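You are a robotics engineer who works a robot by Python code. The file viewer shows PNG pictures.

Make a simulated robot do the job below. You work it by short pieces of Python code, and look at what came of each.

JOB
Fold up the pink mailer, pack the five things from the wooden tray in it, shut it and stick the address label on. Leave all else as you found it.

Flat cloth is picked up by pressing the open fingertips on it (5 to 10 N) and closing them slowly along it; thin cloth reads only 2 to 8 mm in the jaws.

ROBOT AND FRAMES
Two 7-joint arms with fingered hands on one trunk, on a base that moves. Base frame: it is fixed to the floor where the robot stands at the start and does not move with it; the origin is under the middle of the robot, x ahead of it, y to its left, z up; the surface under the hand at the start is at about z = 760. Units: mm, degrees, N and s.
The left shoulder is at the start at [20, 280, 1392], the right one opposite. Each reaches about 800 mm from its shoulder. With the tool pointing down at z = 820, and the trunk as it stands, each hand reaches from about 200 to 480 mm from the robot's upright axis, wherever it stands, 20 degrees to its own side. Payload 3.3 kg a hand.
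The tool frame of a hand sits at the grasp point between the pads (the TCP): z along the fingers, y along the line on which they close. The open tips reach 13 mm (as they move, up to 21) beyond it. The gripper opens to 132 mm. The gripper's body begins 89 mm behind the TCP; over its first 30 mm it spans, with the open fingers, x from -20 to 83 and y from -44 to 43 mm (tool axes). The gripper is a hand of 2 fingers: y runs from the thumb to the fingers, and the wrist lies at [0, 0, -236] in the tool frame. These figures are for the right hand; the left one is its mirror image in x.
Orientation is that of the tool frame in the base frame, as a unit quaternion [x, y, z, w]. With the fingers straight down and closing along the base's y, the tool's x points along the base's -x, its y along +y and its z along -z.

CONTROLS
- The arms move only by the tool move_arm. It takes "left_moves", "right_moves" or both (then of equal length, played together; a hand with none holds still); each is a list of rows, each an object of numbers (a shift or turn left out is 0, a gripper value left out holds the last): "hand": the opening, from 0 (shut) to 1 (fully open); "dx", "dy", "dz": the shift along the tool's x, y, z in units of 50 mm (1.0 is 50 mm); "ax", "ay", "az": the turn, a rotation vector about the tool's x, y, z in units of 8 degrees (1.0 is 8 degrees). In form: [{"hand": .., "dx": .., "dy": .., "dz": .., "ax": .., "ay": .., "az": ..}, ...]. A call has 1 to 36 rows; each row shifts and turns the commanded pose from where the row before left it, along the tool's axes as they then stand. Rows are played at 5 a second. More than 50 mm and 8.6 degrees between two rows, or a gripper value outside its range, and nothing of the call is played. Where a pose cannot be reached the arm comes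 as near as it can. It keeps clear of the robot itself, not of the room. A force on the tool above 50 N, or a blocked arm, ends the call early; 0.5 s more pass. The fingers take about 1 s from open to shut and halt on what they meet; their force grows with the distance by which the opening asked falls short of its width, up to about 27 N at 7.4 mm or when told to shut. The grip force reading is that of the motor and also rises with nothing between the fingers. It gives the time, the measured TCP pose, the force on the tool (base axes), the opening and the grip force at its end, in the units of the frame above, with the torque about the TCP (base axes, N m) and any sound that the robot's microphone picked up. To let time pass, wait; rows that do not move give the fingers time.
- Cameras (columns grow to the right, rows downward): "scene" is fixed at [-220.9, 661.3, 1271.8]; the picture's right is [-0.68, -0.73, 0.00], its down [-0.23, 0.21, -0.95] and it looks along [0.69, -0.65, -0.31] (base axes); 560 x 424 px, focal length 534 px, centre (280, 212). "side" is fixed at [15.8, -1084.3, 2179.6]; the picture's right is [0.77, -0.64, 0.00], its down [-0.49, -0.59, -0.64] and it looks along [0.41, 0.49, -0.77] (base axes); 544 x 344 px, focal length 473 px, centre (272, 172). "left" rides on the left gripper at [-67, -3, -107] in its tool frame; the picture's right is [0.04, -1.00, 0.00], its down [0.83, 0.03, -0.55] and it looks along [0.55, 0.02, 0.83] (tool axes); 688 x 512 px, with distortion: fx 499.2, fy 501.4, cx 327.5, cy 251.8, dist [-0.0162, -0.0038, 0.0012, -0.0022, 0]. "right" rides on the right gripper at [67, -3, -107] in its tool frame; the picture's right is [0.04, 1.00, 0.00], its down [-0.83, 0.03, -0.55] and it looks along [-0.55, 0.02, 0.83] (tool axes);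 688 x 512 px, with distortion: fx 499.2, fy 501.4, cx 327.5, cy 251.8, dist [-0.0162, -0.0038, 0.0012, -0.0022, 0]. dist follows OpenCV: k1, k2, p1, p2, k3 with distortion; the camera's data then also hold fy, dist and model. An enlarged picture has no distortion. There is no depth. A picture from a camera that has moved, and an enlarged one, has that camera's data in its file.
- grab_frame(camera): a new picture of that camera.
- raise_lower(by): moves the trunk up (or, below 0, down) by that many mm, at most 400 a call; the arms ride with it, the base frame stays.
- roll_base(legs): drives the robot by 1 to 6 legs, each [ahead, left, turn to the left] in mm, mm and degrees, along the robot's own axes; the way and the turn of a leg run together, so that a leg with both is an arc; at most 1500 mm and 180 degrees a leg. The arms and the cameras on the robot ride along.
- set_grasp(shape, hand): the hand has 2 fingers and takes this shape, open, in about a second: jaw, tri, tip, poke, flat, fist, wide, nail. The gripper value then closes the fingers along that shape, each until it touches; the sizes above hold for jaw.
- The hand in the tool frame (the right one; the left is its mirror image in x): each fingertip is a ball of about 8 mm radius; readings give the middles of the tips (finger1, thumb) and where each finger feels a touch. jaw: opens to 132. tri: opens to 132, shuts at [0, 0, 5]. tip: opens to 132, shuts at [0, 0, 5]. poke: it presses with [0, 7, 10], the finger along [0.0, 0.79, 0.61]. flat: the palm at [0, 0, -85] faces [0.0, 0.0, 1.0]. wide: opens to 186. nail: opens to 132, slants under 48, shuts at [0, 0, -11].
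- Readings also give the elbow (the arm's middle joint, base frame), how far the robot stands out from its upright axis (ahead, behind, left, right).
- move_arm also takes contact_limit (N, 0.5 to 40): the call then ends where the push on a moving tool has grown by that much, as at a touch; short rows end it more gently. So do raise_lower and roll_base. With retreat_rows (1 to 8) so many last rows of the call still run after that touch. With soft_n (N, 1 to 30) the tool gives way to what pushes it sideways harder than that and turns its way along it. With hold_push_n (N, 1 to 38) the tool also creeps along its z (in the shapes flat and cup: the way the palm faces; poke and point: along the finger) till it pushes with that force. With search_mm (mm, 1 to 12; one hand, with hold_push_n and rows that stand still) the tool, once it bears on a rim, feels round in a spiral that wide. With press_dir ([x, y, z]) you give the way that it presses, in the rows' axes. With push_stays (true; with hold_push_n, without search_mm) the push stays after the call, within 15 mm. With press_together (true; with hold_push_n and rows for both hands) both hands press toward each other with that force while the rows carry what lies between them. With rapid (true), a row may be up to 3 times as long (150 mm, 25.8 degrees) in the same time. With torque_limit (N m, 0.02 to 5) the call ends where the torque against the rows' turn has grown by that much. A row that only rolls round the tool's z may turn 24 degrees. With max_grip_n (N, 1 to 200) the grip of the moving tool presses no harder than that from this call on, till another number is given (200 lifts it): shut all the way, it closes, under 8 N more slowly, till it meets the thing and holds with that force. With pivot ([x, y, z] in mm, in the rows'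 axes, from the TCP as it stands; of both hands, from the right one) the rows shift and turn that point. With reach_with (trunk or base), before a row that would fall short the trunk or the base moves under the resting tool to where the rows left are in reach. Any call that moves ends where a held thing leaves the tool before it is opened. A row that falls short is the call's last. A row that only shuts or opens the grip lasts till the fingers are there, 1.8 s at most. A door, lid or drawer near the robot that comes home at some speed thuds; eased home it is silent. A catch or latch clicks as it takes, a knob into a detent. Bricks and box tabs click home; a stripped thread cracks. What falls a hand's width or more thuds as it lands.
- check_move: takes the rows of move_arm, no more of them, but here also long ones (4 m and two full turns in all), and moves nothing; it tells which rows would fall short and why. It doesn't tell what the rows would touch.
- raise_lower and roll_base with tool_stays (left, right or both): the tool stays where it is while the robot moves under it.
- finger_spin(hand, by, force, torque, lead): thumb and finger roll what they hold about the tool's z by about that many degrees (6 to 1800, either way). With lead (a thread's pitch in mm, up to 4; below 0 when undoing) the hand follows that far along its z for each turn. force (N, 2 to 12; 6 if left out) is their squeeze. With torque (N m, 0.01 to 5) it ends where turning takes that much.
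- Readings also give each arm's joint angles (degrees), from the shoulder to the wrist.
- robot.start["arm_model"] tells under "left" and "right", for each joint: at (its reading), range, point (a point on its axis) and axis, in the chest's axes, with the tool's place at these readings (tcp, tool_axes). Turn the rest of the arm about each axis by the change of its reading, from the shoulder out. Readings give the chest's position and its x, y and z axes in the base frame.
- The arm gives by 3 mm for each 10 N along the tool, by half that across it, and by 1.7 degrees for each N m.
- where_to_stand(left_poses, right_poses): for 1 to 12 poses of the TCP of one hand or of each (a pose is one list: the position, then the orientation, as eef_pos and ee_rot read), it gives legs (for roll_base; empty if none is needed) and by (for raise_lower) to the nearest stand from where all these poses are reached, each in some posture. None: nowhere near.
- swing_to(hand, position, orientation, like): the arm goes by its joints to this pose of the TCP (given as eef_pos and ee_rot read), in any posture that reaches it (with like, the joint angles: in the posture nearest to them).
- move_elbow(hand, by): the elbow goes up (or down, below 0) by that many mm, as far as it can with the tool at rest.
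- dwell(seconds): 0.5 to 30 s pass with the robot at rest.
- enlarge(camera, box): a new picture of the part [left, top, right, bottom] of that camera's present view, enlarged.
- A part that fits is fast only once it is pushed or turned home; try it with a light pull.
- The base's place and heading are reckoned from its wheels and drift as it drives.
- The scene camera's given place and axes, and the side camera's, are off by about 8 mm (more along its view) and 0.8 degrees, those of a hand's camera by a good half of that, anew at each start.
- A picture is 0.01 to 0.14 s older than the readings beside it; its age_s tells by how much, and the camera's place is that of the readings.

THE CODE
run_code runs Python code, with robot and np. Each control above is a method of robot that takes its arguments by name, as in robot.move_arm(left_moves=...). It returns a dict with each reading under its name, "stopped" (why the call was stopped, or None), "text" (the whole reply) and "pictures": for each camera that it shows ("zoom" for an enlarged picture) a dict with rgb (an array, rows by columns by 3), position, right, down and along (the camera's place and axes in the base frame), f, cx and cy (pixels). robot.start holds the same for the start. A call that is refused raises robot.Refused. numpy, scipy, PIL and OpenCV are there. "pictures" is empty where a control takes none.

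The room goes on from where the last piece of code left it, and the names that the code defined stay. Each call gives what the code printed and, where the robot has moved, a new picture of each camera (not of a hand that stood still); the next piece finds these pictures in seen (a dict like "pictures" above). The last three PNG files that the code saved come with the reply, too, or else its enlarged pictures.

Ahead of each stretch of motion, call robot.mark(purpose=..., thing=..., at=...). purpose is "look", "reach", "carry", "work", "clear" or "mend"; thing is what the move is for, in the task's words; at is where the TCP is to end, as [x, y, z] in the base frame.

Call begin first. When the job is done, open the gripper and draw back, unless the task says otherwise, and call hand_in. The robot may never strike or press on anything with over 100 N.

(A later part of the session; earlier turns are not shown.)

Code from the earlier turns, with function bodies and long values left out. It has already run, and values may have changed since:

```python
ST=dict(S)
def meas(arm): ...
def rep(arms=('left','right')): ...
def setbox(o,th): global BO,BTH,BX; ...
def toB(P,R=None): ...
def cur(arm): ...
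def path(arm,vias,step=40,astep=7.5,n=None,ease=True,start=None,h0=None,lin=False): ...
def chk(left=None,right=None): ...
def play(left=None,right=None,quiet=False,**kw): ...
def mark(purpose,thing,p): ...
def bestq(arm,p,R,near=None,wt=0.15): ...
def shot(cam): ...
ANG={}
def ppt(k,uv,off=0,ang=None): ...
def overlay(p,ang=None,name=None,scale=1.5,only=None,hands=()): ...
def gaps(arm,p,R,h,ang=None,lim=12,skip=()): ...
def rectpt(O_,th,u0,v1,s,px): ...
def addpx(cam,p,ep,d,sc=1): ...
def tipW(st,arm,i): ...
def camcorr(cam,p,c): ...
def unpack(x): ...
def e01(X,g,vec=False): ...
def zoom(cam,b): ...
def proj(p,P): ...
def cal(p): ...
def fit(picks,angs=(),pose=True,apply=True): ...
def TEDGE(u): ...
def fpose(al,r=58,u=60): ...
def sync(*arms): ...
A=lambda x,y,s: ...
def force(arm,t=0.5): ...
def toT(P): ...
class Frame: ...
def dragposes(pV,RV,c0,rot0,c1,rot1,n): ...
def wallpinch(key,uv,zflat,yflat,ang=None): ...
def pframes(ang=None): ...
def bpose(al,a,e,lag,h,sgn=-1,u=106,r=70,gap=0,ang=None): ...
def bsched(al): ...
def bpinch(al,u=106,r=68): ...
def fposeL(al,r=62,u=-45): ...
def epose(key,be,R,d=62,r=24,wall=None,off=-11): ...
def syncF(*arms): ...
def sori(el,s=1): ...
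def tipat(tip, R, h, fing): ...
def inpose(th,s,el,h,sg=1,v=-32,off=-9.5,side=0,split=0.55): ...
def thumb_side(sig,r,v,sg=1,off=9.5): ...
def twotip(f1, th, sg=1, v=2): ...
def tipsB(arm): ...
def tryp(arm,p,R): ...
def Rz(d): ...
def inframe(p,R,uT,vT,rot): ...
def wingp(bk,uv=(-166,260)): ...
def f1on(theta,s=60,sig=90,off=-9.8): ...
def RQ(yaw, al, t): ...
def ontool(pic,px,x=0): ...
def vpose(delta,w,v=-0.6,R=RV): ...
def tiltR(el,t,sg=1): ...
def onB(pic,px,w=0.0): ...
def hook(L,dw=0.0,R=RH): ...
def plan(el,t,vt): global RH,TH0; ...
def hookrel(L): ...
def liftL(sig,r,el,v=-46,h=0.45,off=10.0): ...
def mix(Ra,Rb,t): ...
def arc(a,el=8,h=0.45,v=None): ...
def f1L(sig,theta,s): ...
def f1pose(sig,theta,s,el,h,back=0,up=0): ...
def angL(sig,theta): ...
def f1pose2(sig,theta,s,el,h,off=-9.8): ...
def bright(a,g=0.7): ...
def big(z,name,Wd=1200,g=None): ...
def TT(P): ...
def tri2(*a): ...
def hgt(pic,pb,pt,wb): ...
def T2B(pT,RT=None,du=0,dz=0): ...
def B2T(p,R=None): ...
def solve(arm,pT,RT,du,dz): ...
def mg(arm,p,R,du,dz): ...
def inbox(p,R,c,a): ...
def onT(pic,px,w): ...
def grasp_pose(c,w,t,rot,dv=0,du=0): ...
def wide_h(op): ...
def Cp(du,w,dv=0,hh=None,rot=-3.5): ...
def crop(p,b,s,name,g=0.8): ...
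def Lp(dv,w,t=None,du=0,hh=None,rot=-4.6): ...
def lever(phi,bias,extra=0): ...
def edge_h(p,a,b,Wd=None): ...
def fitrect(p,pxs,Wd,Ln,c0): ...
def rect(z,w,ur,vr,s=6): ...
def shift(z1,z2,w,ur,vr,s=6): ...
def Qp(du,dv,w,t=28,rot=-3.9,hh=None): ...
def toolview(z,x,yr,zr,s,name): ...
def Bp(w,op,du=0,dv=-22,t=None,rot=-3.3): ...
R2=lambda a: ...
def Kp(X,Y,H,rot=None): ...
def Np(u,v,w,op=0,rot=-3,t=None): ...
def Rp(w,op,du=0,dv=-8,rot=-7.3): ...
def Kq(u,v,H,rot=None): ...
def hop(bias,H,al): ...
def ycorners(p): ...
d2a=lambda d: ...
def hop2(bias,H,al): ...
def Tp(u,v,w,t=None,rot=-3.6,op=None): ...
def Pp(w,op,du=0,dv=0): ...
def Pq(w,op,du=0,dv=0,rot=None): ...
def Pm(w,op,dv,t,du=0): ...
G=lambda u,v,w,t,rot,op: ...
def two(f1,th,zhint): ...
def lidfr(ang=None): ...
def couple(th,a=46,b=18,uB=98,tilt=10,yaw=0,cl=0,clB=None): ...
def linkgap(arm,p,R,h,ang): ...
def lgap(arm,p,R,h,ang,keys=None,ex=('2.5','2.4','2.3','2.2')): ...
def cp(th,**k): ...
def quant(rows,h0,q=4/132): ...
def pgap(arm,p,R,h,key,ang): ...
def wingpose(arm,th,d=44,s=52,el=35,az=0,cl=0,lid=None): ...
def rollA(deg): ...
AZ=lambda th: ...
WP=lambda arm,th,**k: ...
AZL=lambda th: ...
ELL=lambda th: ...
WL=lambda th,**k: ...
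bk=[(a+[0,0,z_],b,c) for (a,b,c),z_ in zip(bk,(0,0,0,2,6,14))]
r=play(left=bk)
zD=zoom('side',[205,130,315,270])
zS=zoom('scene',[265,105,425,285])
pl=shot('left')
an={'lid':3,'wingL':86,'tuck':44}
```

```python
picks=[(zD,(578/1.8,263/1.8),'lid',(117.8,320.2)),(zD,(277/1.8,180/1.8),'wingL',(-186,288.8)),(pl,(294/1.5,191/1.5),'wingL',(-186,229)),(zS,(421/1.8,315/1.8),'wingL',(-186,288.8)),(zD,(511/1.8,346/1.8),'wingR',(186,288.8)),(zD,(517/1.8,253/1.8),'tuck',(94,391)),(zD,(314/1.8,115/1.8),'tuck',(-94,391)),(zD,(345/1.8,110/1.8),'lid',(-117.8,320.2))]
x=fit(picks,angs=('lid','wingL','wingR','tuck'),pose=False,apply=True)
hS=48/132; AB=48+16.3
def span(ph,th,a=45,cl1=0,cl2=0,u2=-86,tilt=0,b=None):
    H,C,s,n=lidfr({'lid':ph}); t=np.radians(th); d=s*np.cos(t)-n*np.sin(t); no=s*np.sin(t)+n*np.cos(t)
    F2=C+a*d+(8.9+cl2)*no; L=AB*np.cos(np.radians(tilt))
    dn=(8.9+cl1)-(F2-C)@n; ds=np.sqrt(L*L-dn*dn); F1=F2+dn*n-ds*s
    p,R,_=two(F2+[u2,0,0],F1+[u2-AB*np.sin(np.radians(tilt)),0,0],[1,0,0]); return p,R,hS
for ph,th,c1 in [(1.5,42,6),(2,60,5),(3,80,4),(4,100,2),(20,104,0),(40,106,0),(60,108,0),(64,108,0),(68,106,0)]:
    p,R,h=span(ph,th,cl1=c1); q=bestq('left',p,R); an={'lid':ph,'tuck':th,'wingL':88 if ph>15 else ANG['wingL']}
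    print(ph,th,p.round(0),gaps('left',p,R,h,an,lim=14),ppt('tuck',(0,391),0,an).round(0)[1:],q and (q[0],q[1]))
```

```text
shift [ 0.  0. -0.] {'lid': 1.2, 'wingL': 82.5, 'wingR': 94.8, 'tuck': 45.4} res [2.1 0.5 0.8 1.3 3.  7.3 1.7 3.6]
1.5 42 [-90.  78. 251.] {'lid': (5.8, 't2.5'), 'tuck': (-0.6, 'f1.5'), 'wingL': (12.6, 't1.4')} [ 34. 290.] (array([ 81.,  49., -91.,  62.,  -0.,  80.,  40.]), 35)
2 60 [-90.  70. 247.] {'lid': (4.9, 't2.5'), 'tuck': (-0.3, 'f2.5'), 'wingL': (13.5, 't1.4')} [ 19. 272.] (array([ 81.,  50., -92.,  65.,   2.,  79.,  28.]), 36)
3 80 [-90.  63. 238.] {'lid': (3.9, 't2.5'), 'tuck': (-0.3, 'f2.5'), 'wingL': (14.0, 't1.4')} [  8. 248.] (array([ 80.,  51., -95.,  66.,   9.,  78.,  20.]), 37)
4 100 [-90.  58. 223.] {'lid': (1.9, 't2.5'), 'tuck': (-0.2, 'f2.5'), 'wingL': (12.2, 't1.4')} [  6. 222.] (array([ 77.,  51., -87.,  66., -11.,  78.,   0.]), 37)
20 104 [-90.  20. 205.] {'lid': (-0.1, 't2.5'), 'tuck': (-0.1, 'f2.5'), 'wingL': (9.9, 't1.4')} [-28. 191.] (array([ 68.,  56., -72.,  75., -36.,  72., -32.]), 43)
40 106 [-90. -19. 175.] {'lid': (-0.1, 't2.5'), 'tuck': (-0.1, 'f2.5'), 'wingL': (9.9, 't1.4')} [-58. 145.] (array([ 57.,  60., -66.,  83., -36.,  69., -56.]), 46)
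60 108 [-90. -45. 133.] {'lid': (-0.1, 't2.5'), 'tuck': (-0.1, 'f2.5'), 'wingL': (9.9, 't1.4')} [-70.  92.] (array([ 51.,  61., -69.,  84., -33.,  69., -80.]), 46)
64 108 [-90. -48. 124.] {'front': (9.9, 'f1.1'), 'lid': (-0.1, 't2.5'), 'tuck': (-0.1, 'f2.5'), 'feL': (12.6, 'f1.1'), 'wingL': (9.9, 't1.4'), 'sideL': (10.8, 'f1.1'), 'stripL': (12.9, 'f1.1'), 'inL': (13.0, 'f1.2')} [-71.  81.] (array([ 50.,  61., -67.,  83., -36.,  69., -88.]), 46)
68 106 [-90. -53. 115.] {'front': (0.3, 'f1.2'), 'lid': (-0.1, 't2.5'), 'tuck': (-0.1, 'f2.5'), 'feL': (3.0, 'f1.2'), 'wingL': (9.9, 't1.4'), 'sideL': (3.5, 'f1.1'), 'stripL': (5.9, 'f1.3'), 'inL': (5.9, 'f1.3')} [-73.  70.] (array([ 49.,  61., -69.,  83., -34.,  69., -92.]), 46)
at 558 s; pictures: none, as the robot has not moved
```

```python
def span(ph,th,a=42,cl1=0,cl2=0,u2=-86,lean=None):
    H,C,s,n=lidfr({'lid':ph}); t=np.radians(th); d=s*np.cos(t)-n*np.sin(t); no=s*np.sin(t)+n*np.cos(t)
    F2=C+a*d+(8.9+cl2)*no; dn=(8.9+cl1)-(F2-C)@n; ds=np.sqrt(AB*AB-dn*dn); F1=F2+dn*n-ds*s
    y=(F2-F1)/AB; o=np.array([0,y[2],-y[1]])
    if lean is None: lean=np.interp(ph,[0,20,60],[0,0,20])
    p,R,_=two(F2+[u2,0,0],F1+[u2,0,0],np.array([1.,0,0])-np.tan(np.radians(lean))*o); return p,R,hS
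for ph,th,c1 in [(40,106,0),(60,108,0),(64,108,0),(68,106,0),(70,104,0)]:
    p,R,h=span(ph,th,cl1=c1); q=bestq('left',p,R); an={'lid':ph,'tuck':th,'wingL':88}
    print(ph,th,p.round(0),R[:,2].round(2),gaps('left',p,R,h,an,lim=14),q and (q[0],q[1]))
pre=span(1.2,44,cl1=8,cl2=7); p0,R0=cur('left')
via=[(np.array([-172,50,180.]),mix(R0,pre[1],0.45),hS),(pre[0]+[-68,-4,-10],mix(R0,pre[1],0.9),hS),(pre[0]+[-45,0,0],pre[1],hS)]
rowsS=path('left',via,step=26,h0=0.05)
rowsS=[(a,b,hS) for a,b,c in rowsS]
for r_ in rowsS: print(r_[0].round(0),gaps('left',*r_,lim=22))
seq=[span(1.2,44,cl1=6,cl2=1)]+[span(1.5+(t-44)/25,t,cl1=np.interp(t,[44,100],[6,2])) for t in range(52,101,8)]+[span(p_,np.interp(p_,[4,20,60],[100,104,108])) for p_ in range(10,69,6)]
chk(left=rowsS+[pre]+seq)
mark('reach','pink mailer, lid',pre[0])
r=play(left=rowsS); rep(['left','right']); print(tipsB('left'))
pl=shot('left'); overlay(cal(pl),name='a.png',scale=1.6)
```

```text
40 106 [-90. -17. 175.] [ 0.98  0.01 -0.17] {'lid': (-0.2, 't2.5'), 'tuck': (-0.2, 'f2.5'), 'wingL': (12.0, 't1.4')} (array([ 72.,  65., -83.,  90., -30.,  62., -44.]), 53)
60 108 [-90. -43. 135.] [ 0.94  0.13 -0.32] {'lid': (-0.2, 't2.5'), 'tuck': (-0.2, 'f2.5')} (array([ 48.,  70., -55., 104., -41.,  43., -68.]), 40)
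64 108 [-90. -47. 126.] [ 0.94  0.15 -0.31] {'lid': (-0.2, 't2.5'), 'tuck': (-0.2, 'f2.5')} (array([ 44.,  71., -54., 105., -37.,  42., -72.]), 39)
68 106 [-90. -52. 118.] [ 0.94  0.17 -0.29] {'front': (13.0, 'f2.1'), 'lid': (-0.2, 't2.5'), 'tuck': (-0.2, 'f2.5')} (array([ 30.,  68., -38., 105., -44.,  40., -80.]), 39)
70 104 [-90. -54. 113.] [ 0.94  0.18 -0.29] {'front': (7.6, 'f2.2'), 'lid': (-0.2, 't2.5'), 'tuck': (-0.2, 'f2.5')} (array([ 34.,  71., -46., 106., -36.,  41., -80.]), 38)
[-161.   37.  137.] {'wingL': (7.2, 'f2.5')}
[-167.   41.  151.] {'wingL': (15.1, 'f2.5')}
[-171.   45.  166.] {'wingL': (21.0, 'f2.5')}
[-172.   51.  182.] {}
[-170.   59.  201.] {}
[-167.   68.  221.] {}
[-161.   76.  238.] {}
[-147.   81.  249.] {'lid': (19.9, 't2.5'), 'wingL': (19.9, 't2.5')}
[-136.   82.  252.] {'lid': (12.0, 't2.5'), 'tuck': (15.8, 'f2.5'), 'wingL': (12.0, 't2.5')}
left_moves 28 every row is in reach
left fingertips at the last pose, as now bent (base frame): [[445.0, -213.0, 885.0], [452.0, -209.0, 890.0]]
left joints allow a turn about the tool's z of: [280.0, -190.0]
left t 560.8 box [-135.7   80.9  251.7] cmd-meas [0.2 1.4 0.4] ang 0.4 F [ 0.9  0.2 -1.1] w 47.0 g 0.1 q [ 85  46 -91  49 -27  91  21]
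right t 560.8 box [132.   11.4  89.8] cmd-meas [ 1.9 -1.3  0.2] ang 0.3 F [ 5.1  1.2 22. ] w 76.5 g 0.3 q [ 61  36 -67 100 -46   8 145]
[array([-130.9,   63.7,  278.6]), array([-130. ,   97.4,  224. ])]
at 561 s; pictures: scene, left, side, a.png
```

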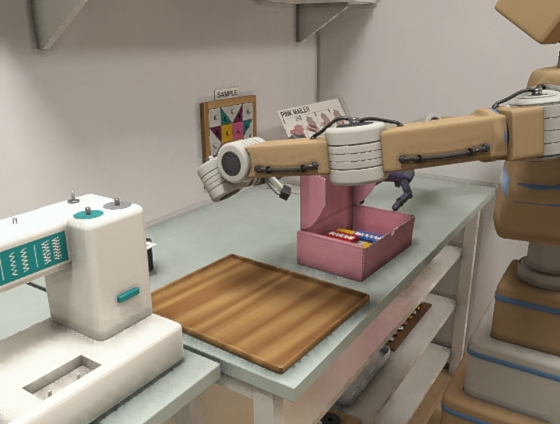

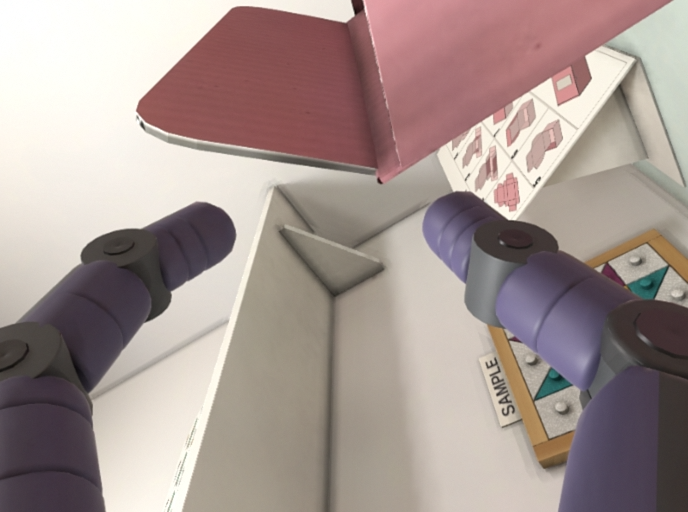

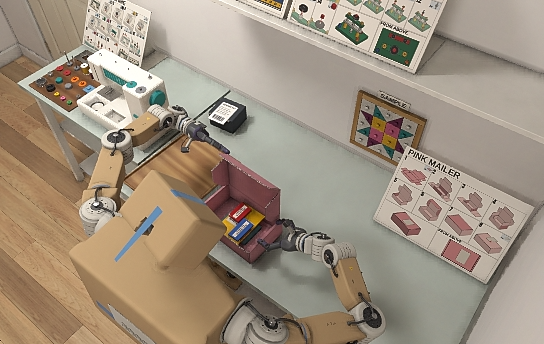

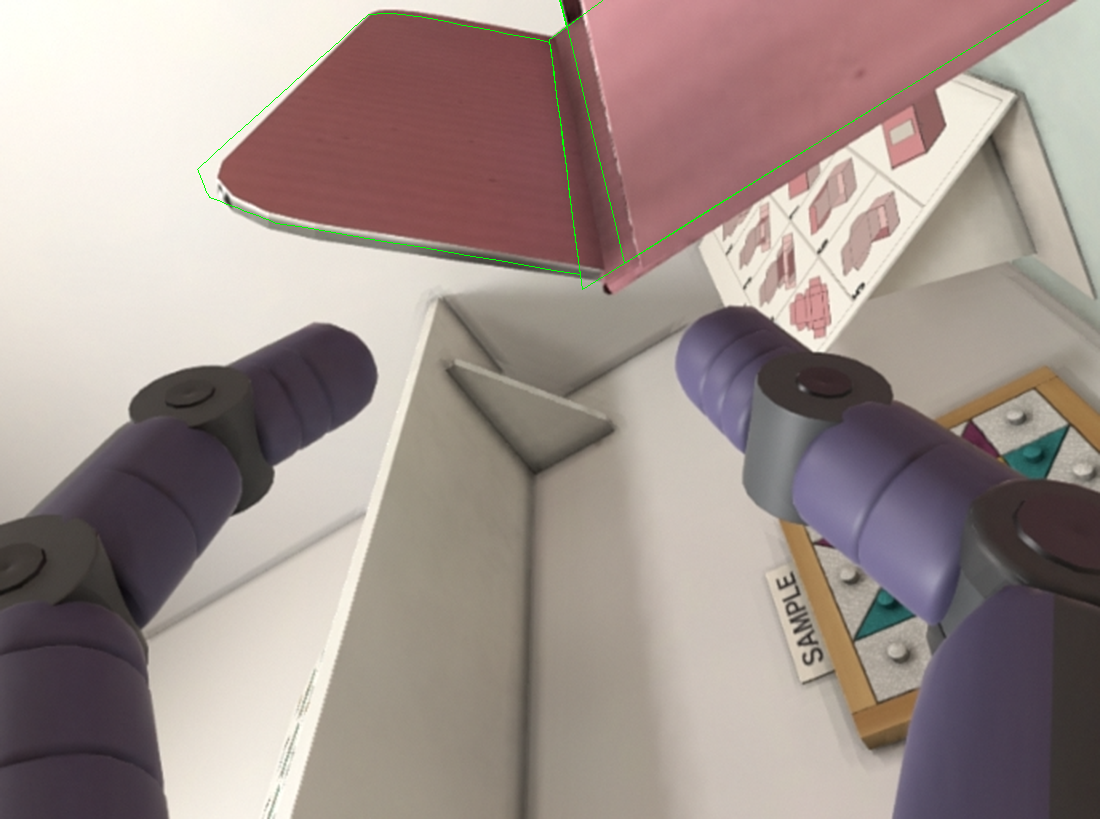

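```python
mark('reach','pink mailer, lid',pre[0])
r=play(left=[(pre[0]+[-22,0,0],pre[1],hS),(pre[0]+[-4,0,0],pre[1],hS),span(1.2,44,cl1=7,cl2=2)])
mark('work','pink mailer, tuck flap',span(4,100)[0])
rows=[span(1.5+(t-44)/25,t,cl1=np.interp(t,[44,100],[6,2])) for t in (50,58,66,75,84,93,101)]
r=play(left=rows); print(r['stopped']); rep(['left','right']); print(tipsB('left'),[rows[-1][0]+rows[-1][1]@[0,s*32.15,4.5] for s in (1,-1)])
an={'lid':4,'tuck':101}
pl=shot('left'); overlay(cal(pl),an,name='a.png',scale=1.6)
zD=zoom('side',[205,130,315,270]); overlay(cal(zD),an,name='c.png',scale=1.8)
```

```text
left joints allow a turn about the tool's z of: [290.0, -210.0]
left joints allow a turn about the tool's z of: [260.0, -230.0]
None
left t 563.6 box [-89.7  59.4 222.2] cmd-meas [-0.8  0.9 -2.1] ang 0.3 F [ 0.4 -0.4  6.2] w 51.4 g 0.0 q [ 76  51 -84  67 -18  77   1]
right t 563.6 box [131.9  11.3  89.8] cmd-meas [ 1.9 -1.2  0.2] ang 0.3 F [ 4.3  1.5 21.7] w 76.7 g 0.1 q [ 61  35 -67  99 -46   9 145]
[array([-84.6,  27.9, 240.6]), array([-84.1,  86.7, 205. ])] [array([-86.        ,  32.62379148, 236.47194549]), array([-86.        ,  88.00447069, 203.79978041])]
at 564 s; pictures: scene, left, side, a.png, c.png
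```

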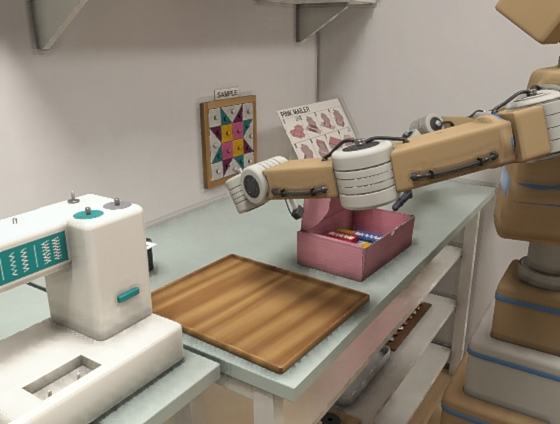

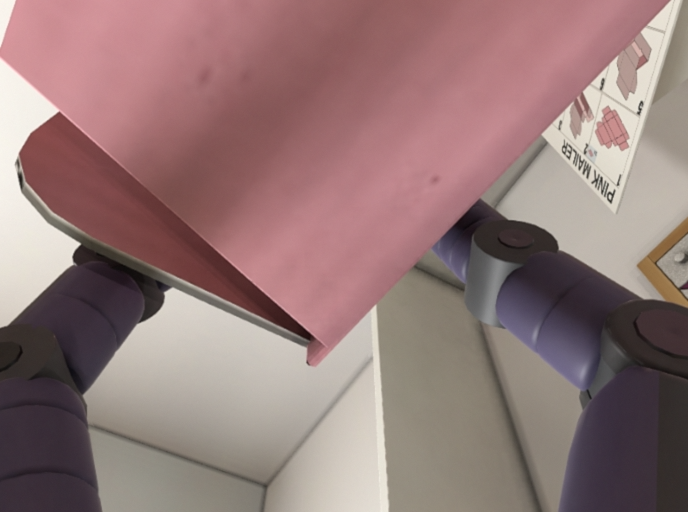

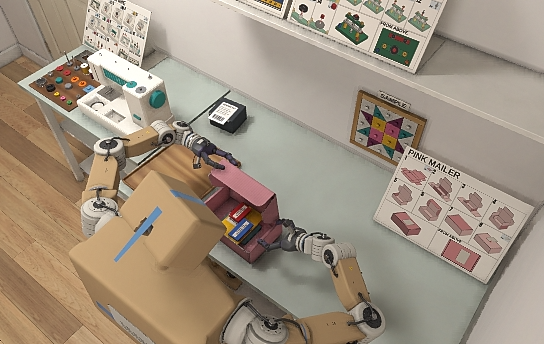

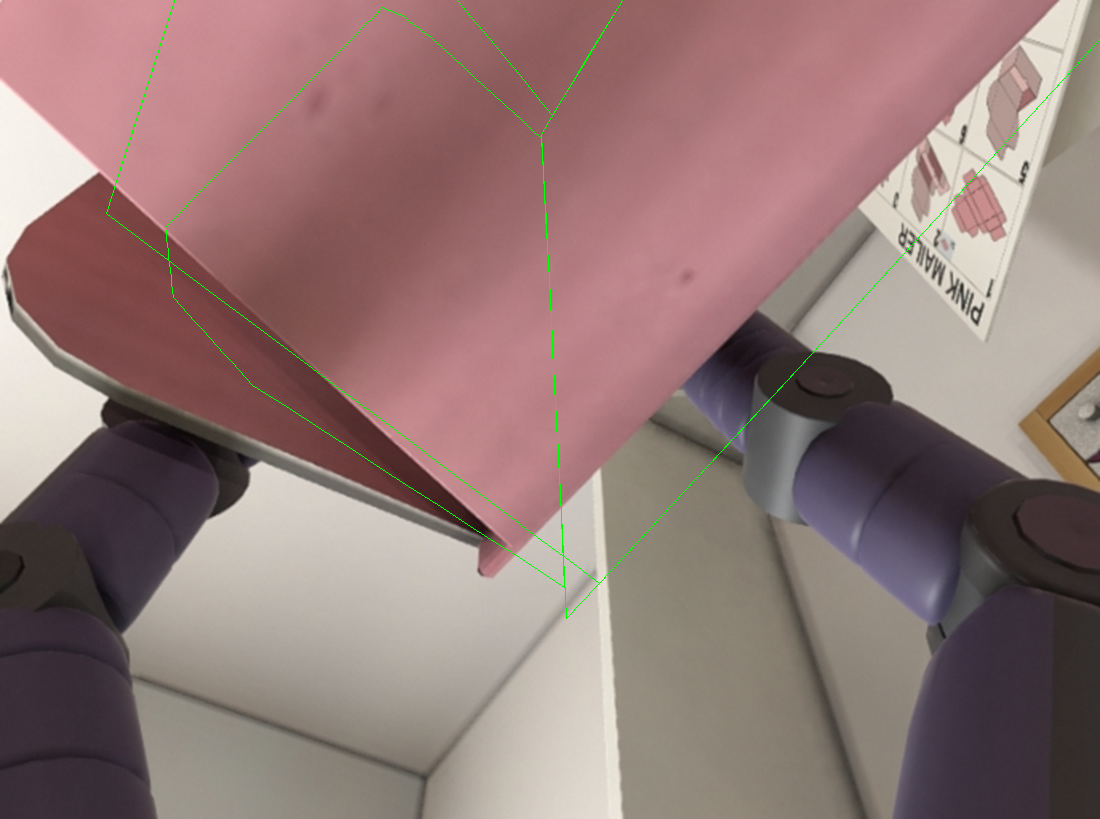

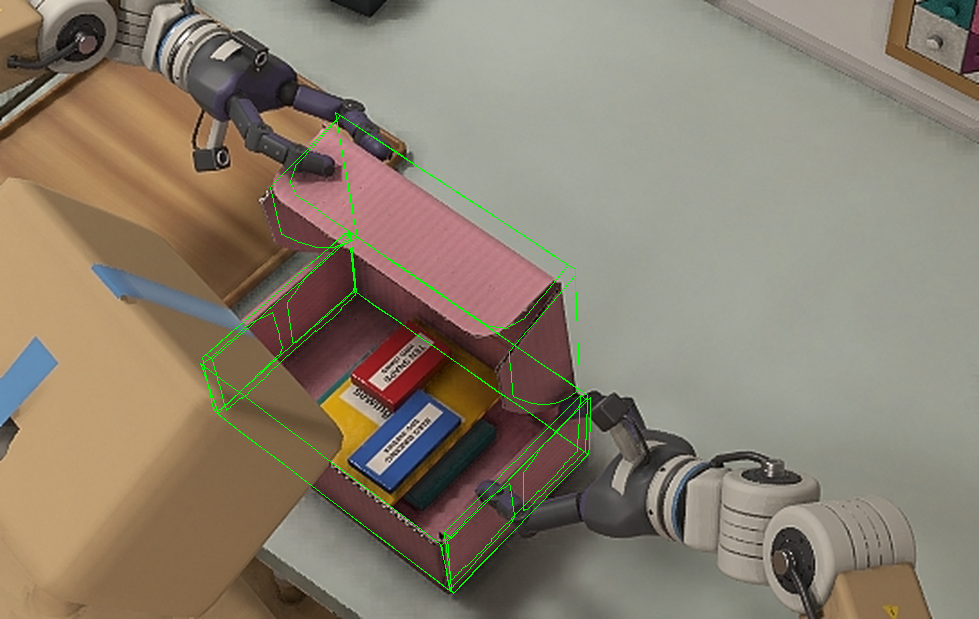

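```python
picks=[(zD,(559/1.8,282/1.8),'lid',(117.8,320.2)),(zD,(324/1.8,127/1.8),'lid',(-117.8,320.2)),(pl,(484/1.6,572/1.6),'lid',(-117.8,320.2)),(pl,(12/1.6,305/1.6),'tuck',(-106,385)),(zD,(472/1.8,334/1.8),'tuck',(94,391)),(zD,(272/1.8,192/1.8),'tuck',(-94,391)),(zD,(497/1.8,369/1.8),'wingR',(186,288.8)),(zD,(261/1.8,200/1.8),'wingL',(-186,288.8))]
x=fit(picks,angs=('lid','wingL','wingR','tuck'),pose=False,apply=True)
def state():
    H,C,s,n=lidfr(); t=np.radians(ANG['tuck']); d=s*np.cos(t)-n*np.sin(t); no=s*np.sin(t)+n*np.cos(t)
    f2,f1=tipsB('left'); print('F2 a %.1f off %.1f | F1 b %.1f off %.1f | radius %.1f'%((f2-C)@d,(f2-C)@no,-(f1-C)@s,(f1-C)@n,np.hypot(*(f2-H)[1:])))
state()
pr=shot('right'); big(pr,'a.png',1032,1.3)
```

```text
shift [-0.  0. -0.] {'lid': 9.4, 'wingL': 80.6, 'wingR': 94.5, 'tuck': 82.6} res [2.  2.6 2.1 1.7 3.2 6.1 1.4 1.4]
F2 a 32.0 off 4.8 | F1 b 34.7 off 22.0 | radius 172.1
at 564 s; pictures: a.png
```

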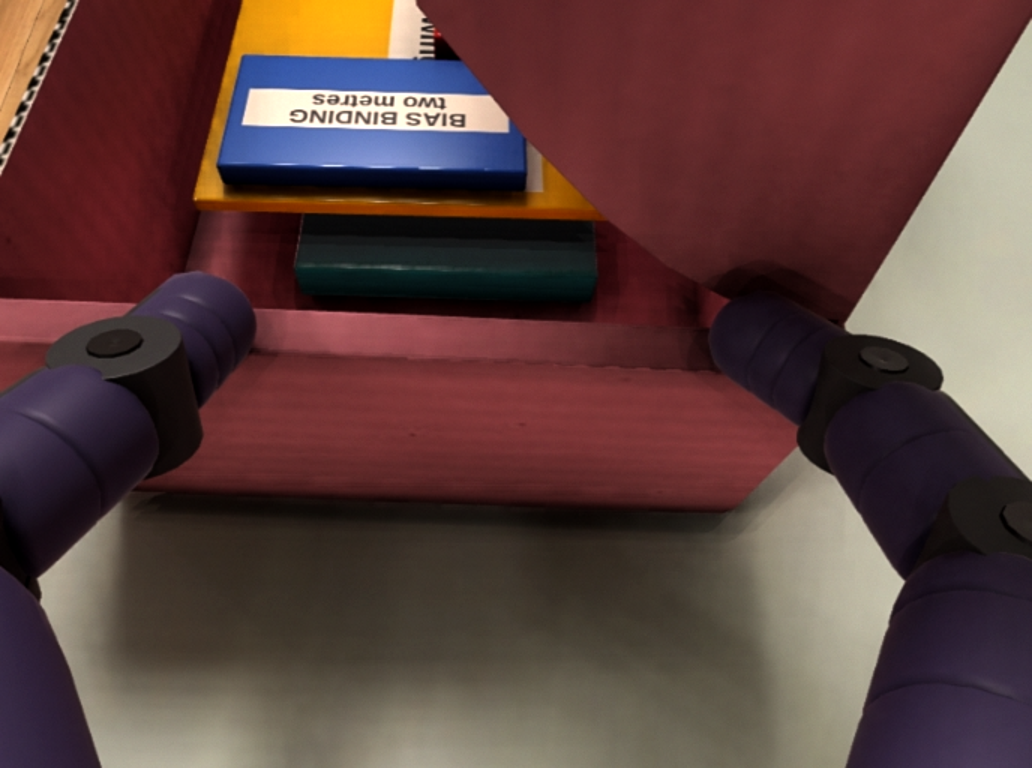

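```python
def rebase():
    global loc2,loc1,a_now,off_now,rho_now
    p,R=cur('left'); f2,f1=tipsB('left'); loc2=R.T@(f2-p); loc1=R.T@(f1-p)
    H,C,s,n=lidfr(); t=np.radians(ANG['tuck']); d=s*np.cos(t)-n*np.sin(t); no=s*np.sin(t)+n*np.cos(t)
    a_now=(f2-C)@d; off_now=(f2-C)@no; y=R[:,1]; rho_now=np.degrees(np.arctan2(-y@n,y@s))
    print('loc2',loc2.round(1),'loc1',loc1.round(1),'a',round(a_now,1),'off',round(off_now,1),'rho',round(rho_now,1))
def sp2(ph,th,rho,lean,a=None,off=None,u2=-85):
    H,C,s,n=lidfr({'lid':ph}); t=np.radians(th); d=s*np.cos(t)-n*np.sin(t); no=s*np.sin(t)+n*np.cos(t)
    F2=C+(a_now if a is None else a)*d+(off_now if off is None else off)*no+[u2,0,0]
    r_=np.radians(rho); y=s*np.cos(r_)-n*np.sin(r_); o=np.array([0,y[2],-y[1]])
    z=np.array([1.,0,0])-np.tan(np.radians(lean))*o; z/=np.linalg.norm(z); R=np.array([np.cross(y,z),y,z]).T
    return F2-R@loc2,R,hS
rebase()
keys=[(13,86,49,1),(17,90,49,2),(21,94,49,4),(25,97,48,6),(30,100,48,8),(35,102,47,10)]
rows=[sp2(*k) for k in keys]
for k,r_ in zip(keys,rows): print(k,r_[0].round(0),gaps('left',*r_,{'lid':k[0],'tuck':k[1]},lim=16))
mark('work','pink mailer, lid',sp2(68,104,42,20)[0])
r=play(left=rows,contact_limit=9); print(r['stopped'],r.get('heard')); rep(['left','right']); print(tipsB('right'))
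an={'lid':35,'tuck':102,'wingL':86}
pl=shot('left'); overlay(cal(pl),an,name='a.png',scale=1.6)
zD=zoom('side',[205,130,315,270]); overlay(cal(zD),an,name='c.png',scale=1.8)
pr=shot('right'); overlay(cal(pr),an,name='b.png',scale=1.5)
```

```text
loc2 [ 1.2 38.3  5.9] loc1 [  0.4 -30.4   6.4] a 32.0 off 4.8 rho 51.3
(13, 86, 49, 1) [-91.  51. 215.] {'lid': (11.8, 't2.5'), 'tuck': (-8.9, 'f2.5')}
(17, 90, 49, 2) [-91.  41. 210.] {'lid': (11.4, 't2.5'), 'tuck': (-9.2, 'f2.5')}
(21, 94, 49, 4) [-91.  33. 205.] {'lid': (11.1, 't2.5'), 'tuck': (-9.2, 'f2.5')}
(25, 97, 48, 6) [-91.  24. 199.] {'lid': (10.2, 't2.5'), 'tuck': (-9.0, 'f2.5')}
(30, 100, 48, 8) [-91.  15. 193.] {'lid': (10.3, 't2.5'), 'tuck': (-8.9, 'f2.5'), 'wingL': (15.8, 'f1.4')}
(35, 102, 47, 10) [-91.   6. 185.] {'lid': (9.5, 't2.5'), 'tuck': (-8.8, 'f2.5'), 'wingL': (15.2, 'f1.4')}
left joints allow a turn about the tool's z of: [190.0, -230.0]
None None
left t 567.4 box [-90.9   3.9 188.7] cmd-meas [-0.2  1.7 -3.9] ang 0.3 F [1.6 1.2 8. ] w 48.6 g 0.1 q [  85   61 -100   85  -15   68  -22]
right t 567.4 box [131.9  11.2  89.8] cmd-meas [ 1.9 -1.1  0.2] ang 0.3 F [ 3.3 -0.5 21.3] w 76.7 g 0.4 q [ 61  35 -67  99 -46   8 145]
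[array([127.8,  56.9,  87.4]), array([128. , -36.2,  87.1])]
at 567 s; pictures: scene, left, side, a.png, c.png, b.png
```

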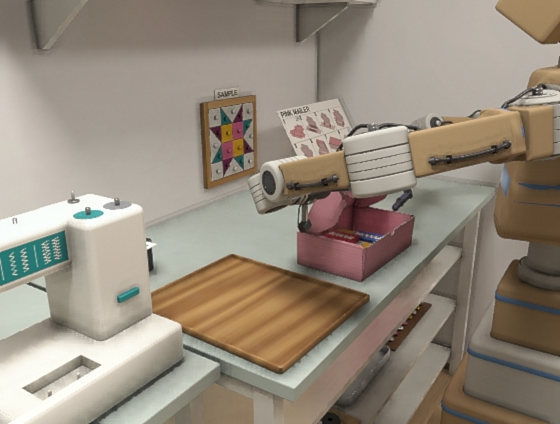

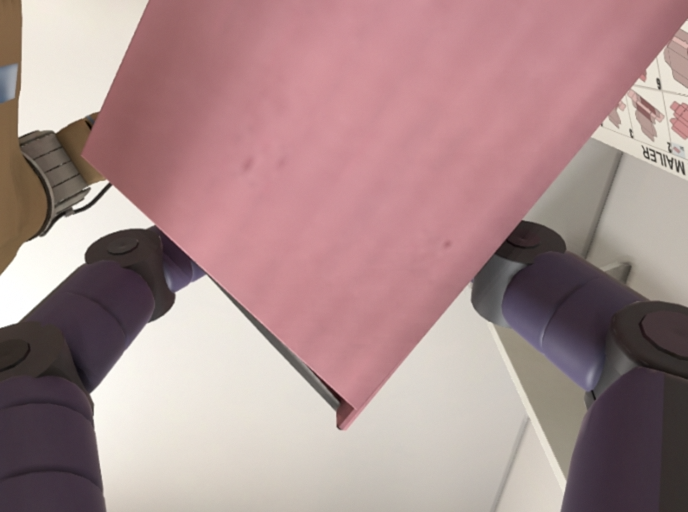

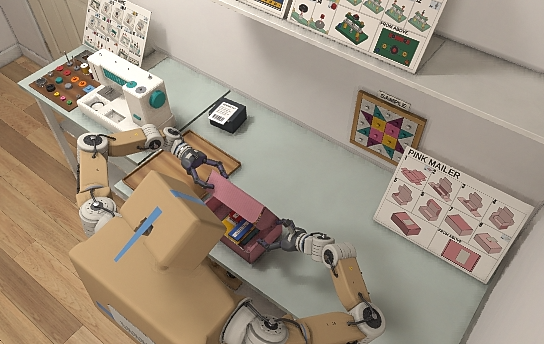

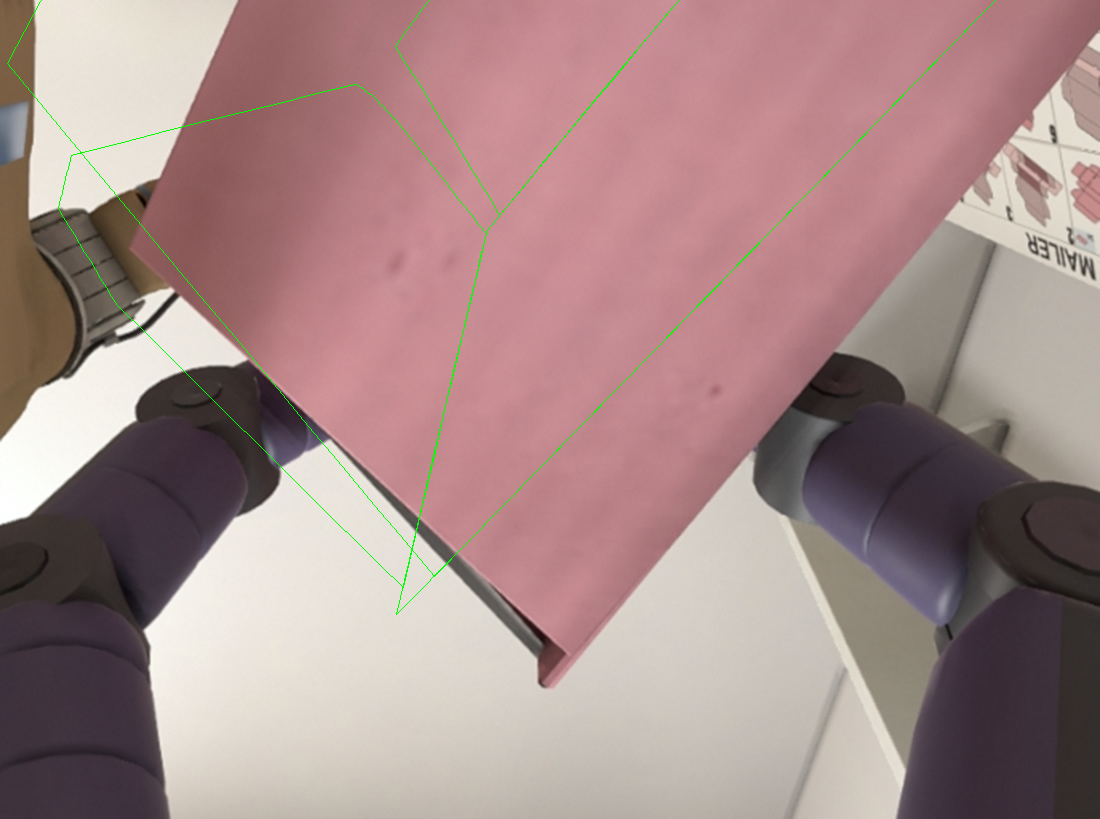

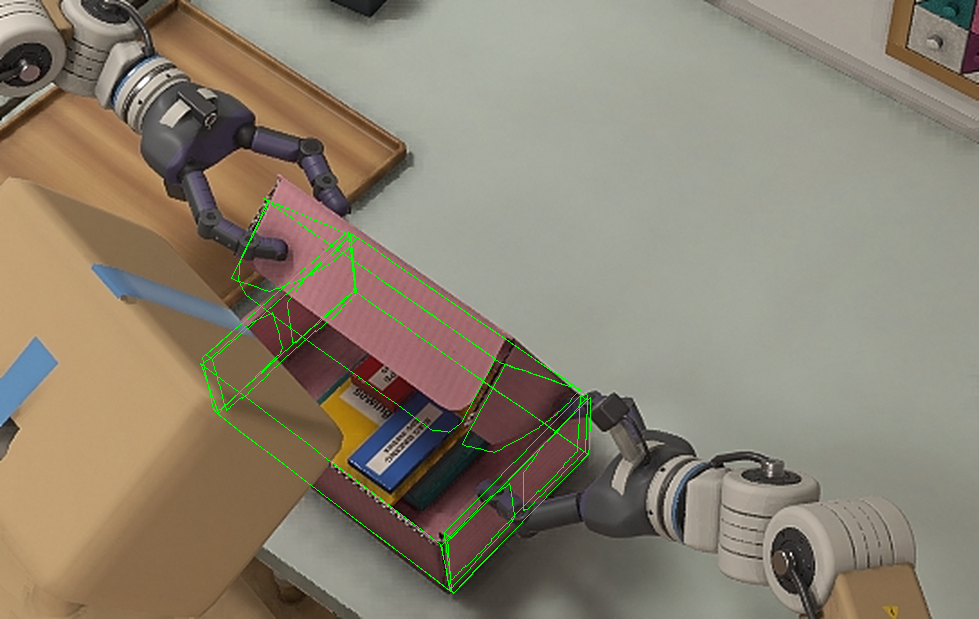

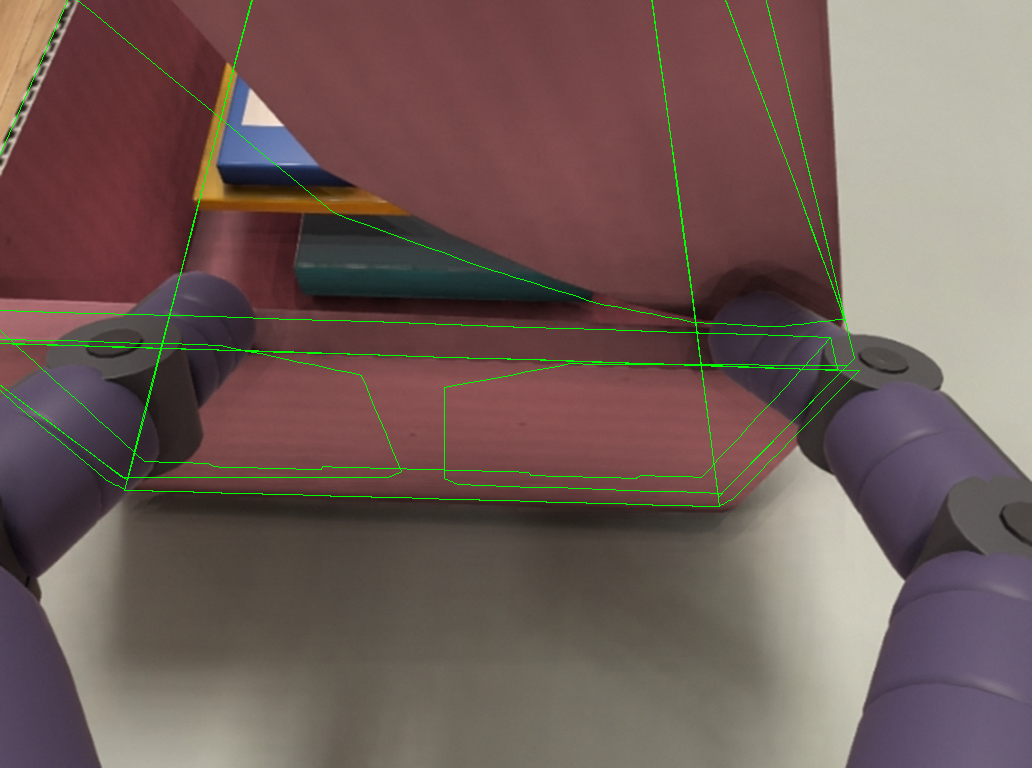

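```python
ANG.update({'lid':28,'tuck':100})
picks=[(zD,(510/1.8,339/1.8),'lid',(117.8,320.2)),(zD,(278/1.8,177/1.8),'lid',(-117.8,320.2)),(pl,(545/1.6,682/1.6),'lid',(-117.8,320.2)),(pl,(133/1.6,247/1.6),'wingL',(-186,288.8)),(zD,(446/1.8,409/1.8),'tuck',(94,391)),(zD,(464/1.8,422/1.8),'wingR',(186,288.8)),(pr,(318/1.5,165/1.5),'wingR',(186,229))]
x=fit(picks,angs=('lid','wingL','wingR','tuck'),pose=False,apply=True)
state(); rebase()
zS=zoom('scene',[285,180,365,250]); overlay(cal(zS),name='b.png',scale=2.0); big(zS,'a.png',1120,1.3)
overlay(cal(zD),name='c.png',scale=1.8)
```

```text
shift [-0. -0. -0.] {'lid': 27.8, 'wingL': 85.2, 'wingR': 95.2, 'tuck': 105.9} res [4.5 0.5 4.5 1.1 1.6 3.1 4.6]
F2 a 46.4 off 3.4 | F1 b 45.9 off 6.8 | radius 157.7
loc2 [ 3.2 31.9  5.4] loc1 [  4.  -32.    4.4] a 46.4 off 3.4 rho 54.2
at 567 s; pictures: b.png, a.png, c.png
```

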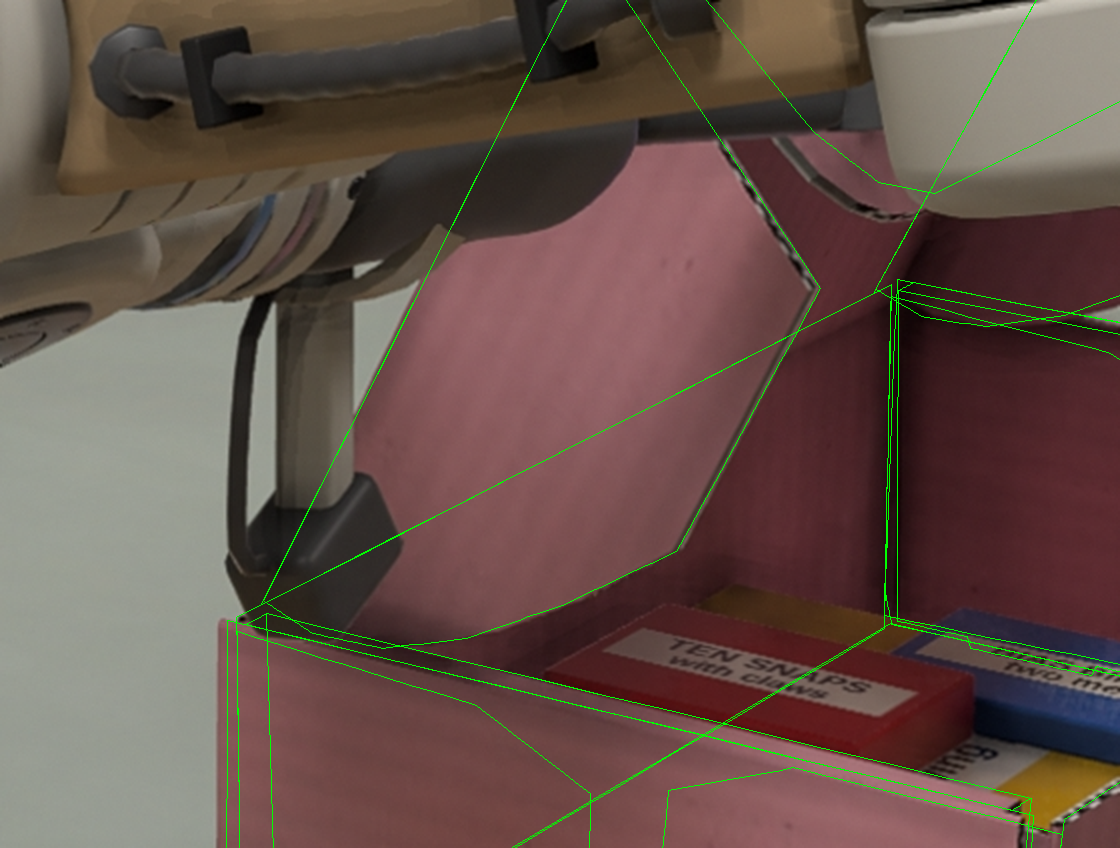

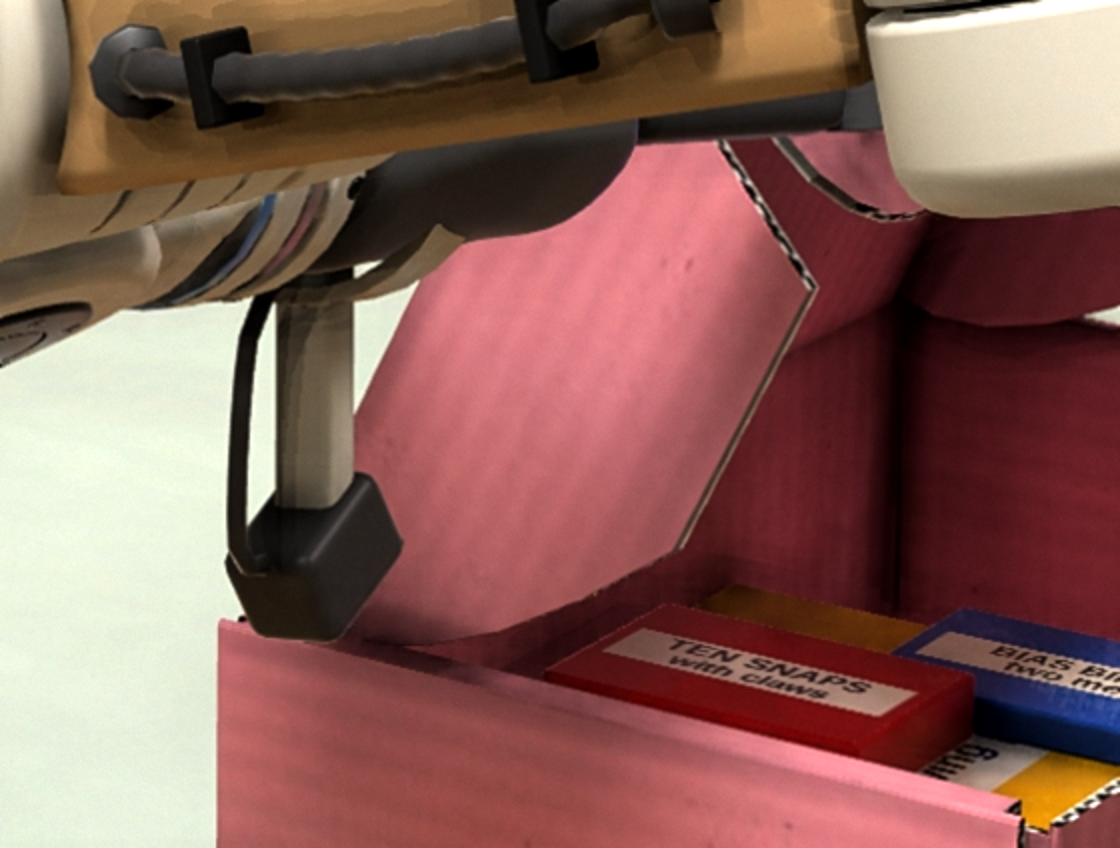

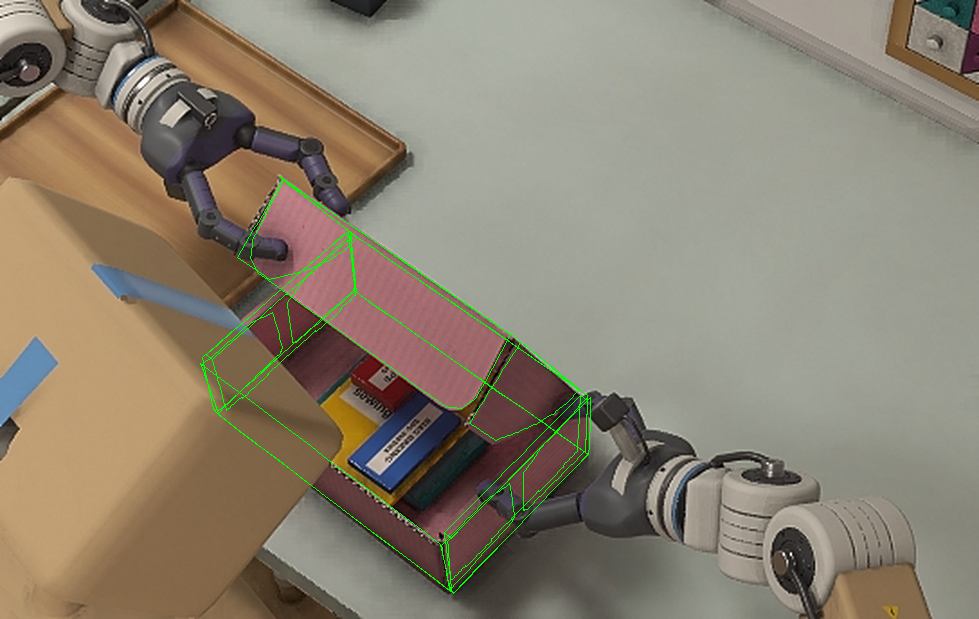

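```python
def lidM():
    F=BX.T@np.array(ST['left_contact_force']); M=BX.T@np.array(ST['left_moment']); H=lidfr()[0]; p=toB(meas('left')[0]) if False else BX.T@(np.array(ST['left_eef_pos'])-BO)
    return F.round(1),M.round(2),round(-(np.cross((p-H)/1000,F)+M)[0],2)
print(lidM())
z=zoom('scene',[294,218,334,248]); big(z,'a.png',1120,1.5)
z=zoom('right',[430,130,650,280]); big(z,'b.png',1100,1.5)
z=zoom('side',[205,170,255,215]); big(z,'c.png',1100,1.3)
```

```text
(array([1.6, 1.2, 8. ]), array([ 0.04, -0.04,  0.  ]), np.float64(0.72))
at 567 s; pictures: a.png, b.png, c.png
```

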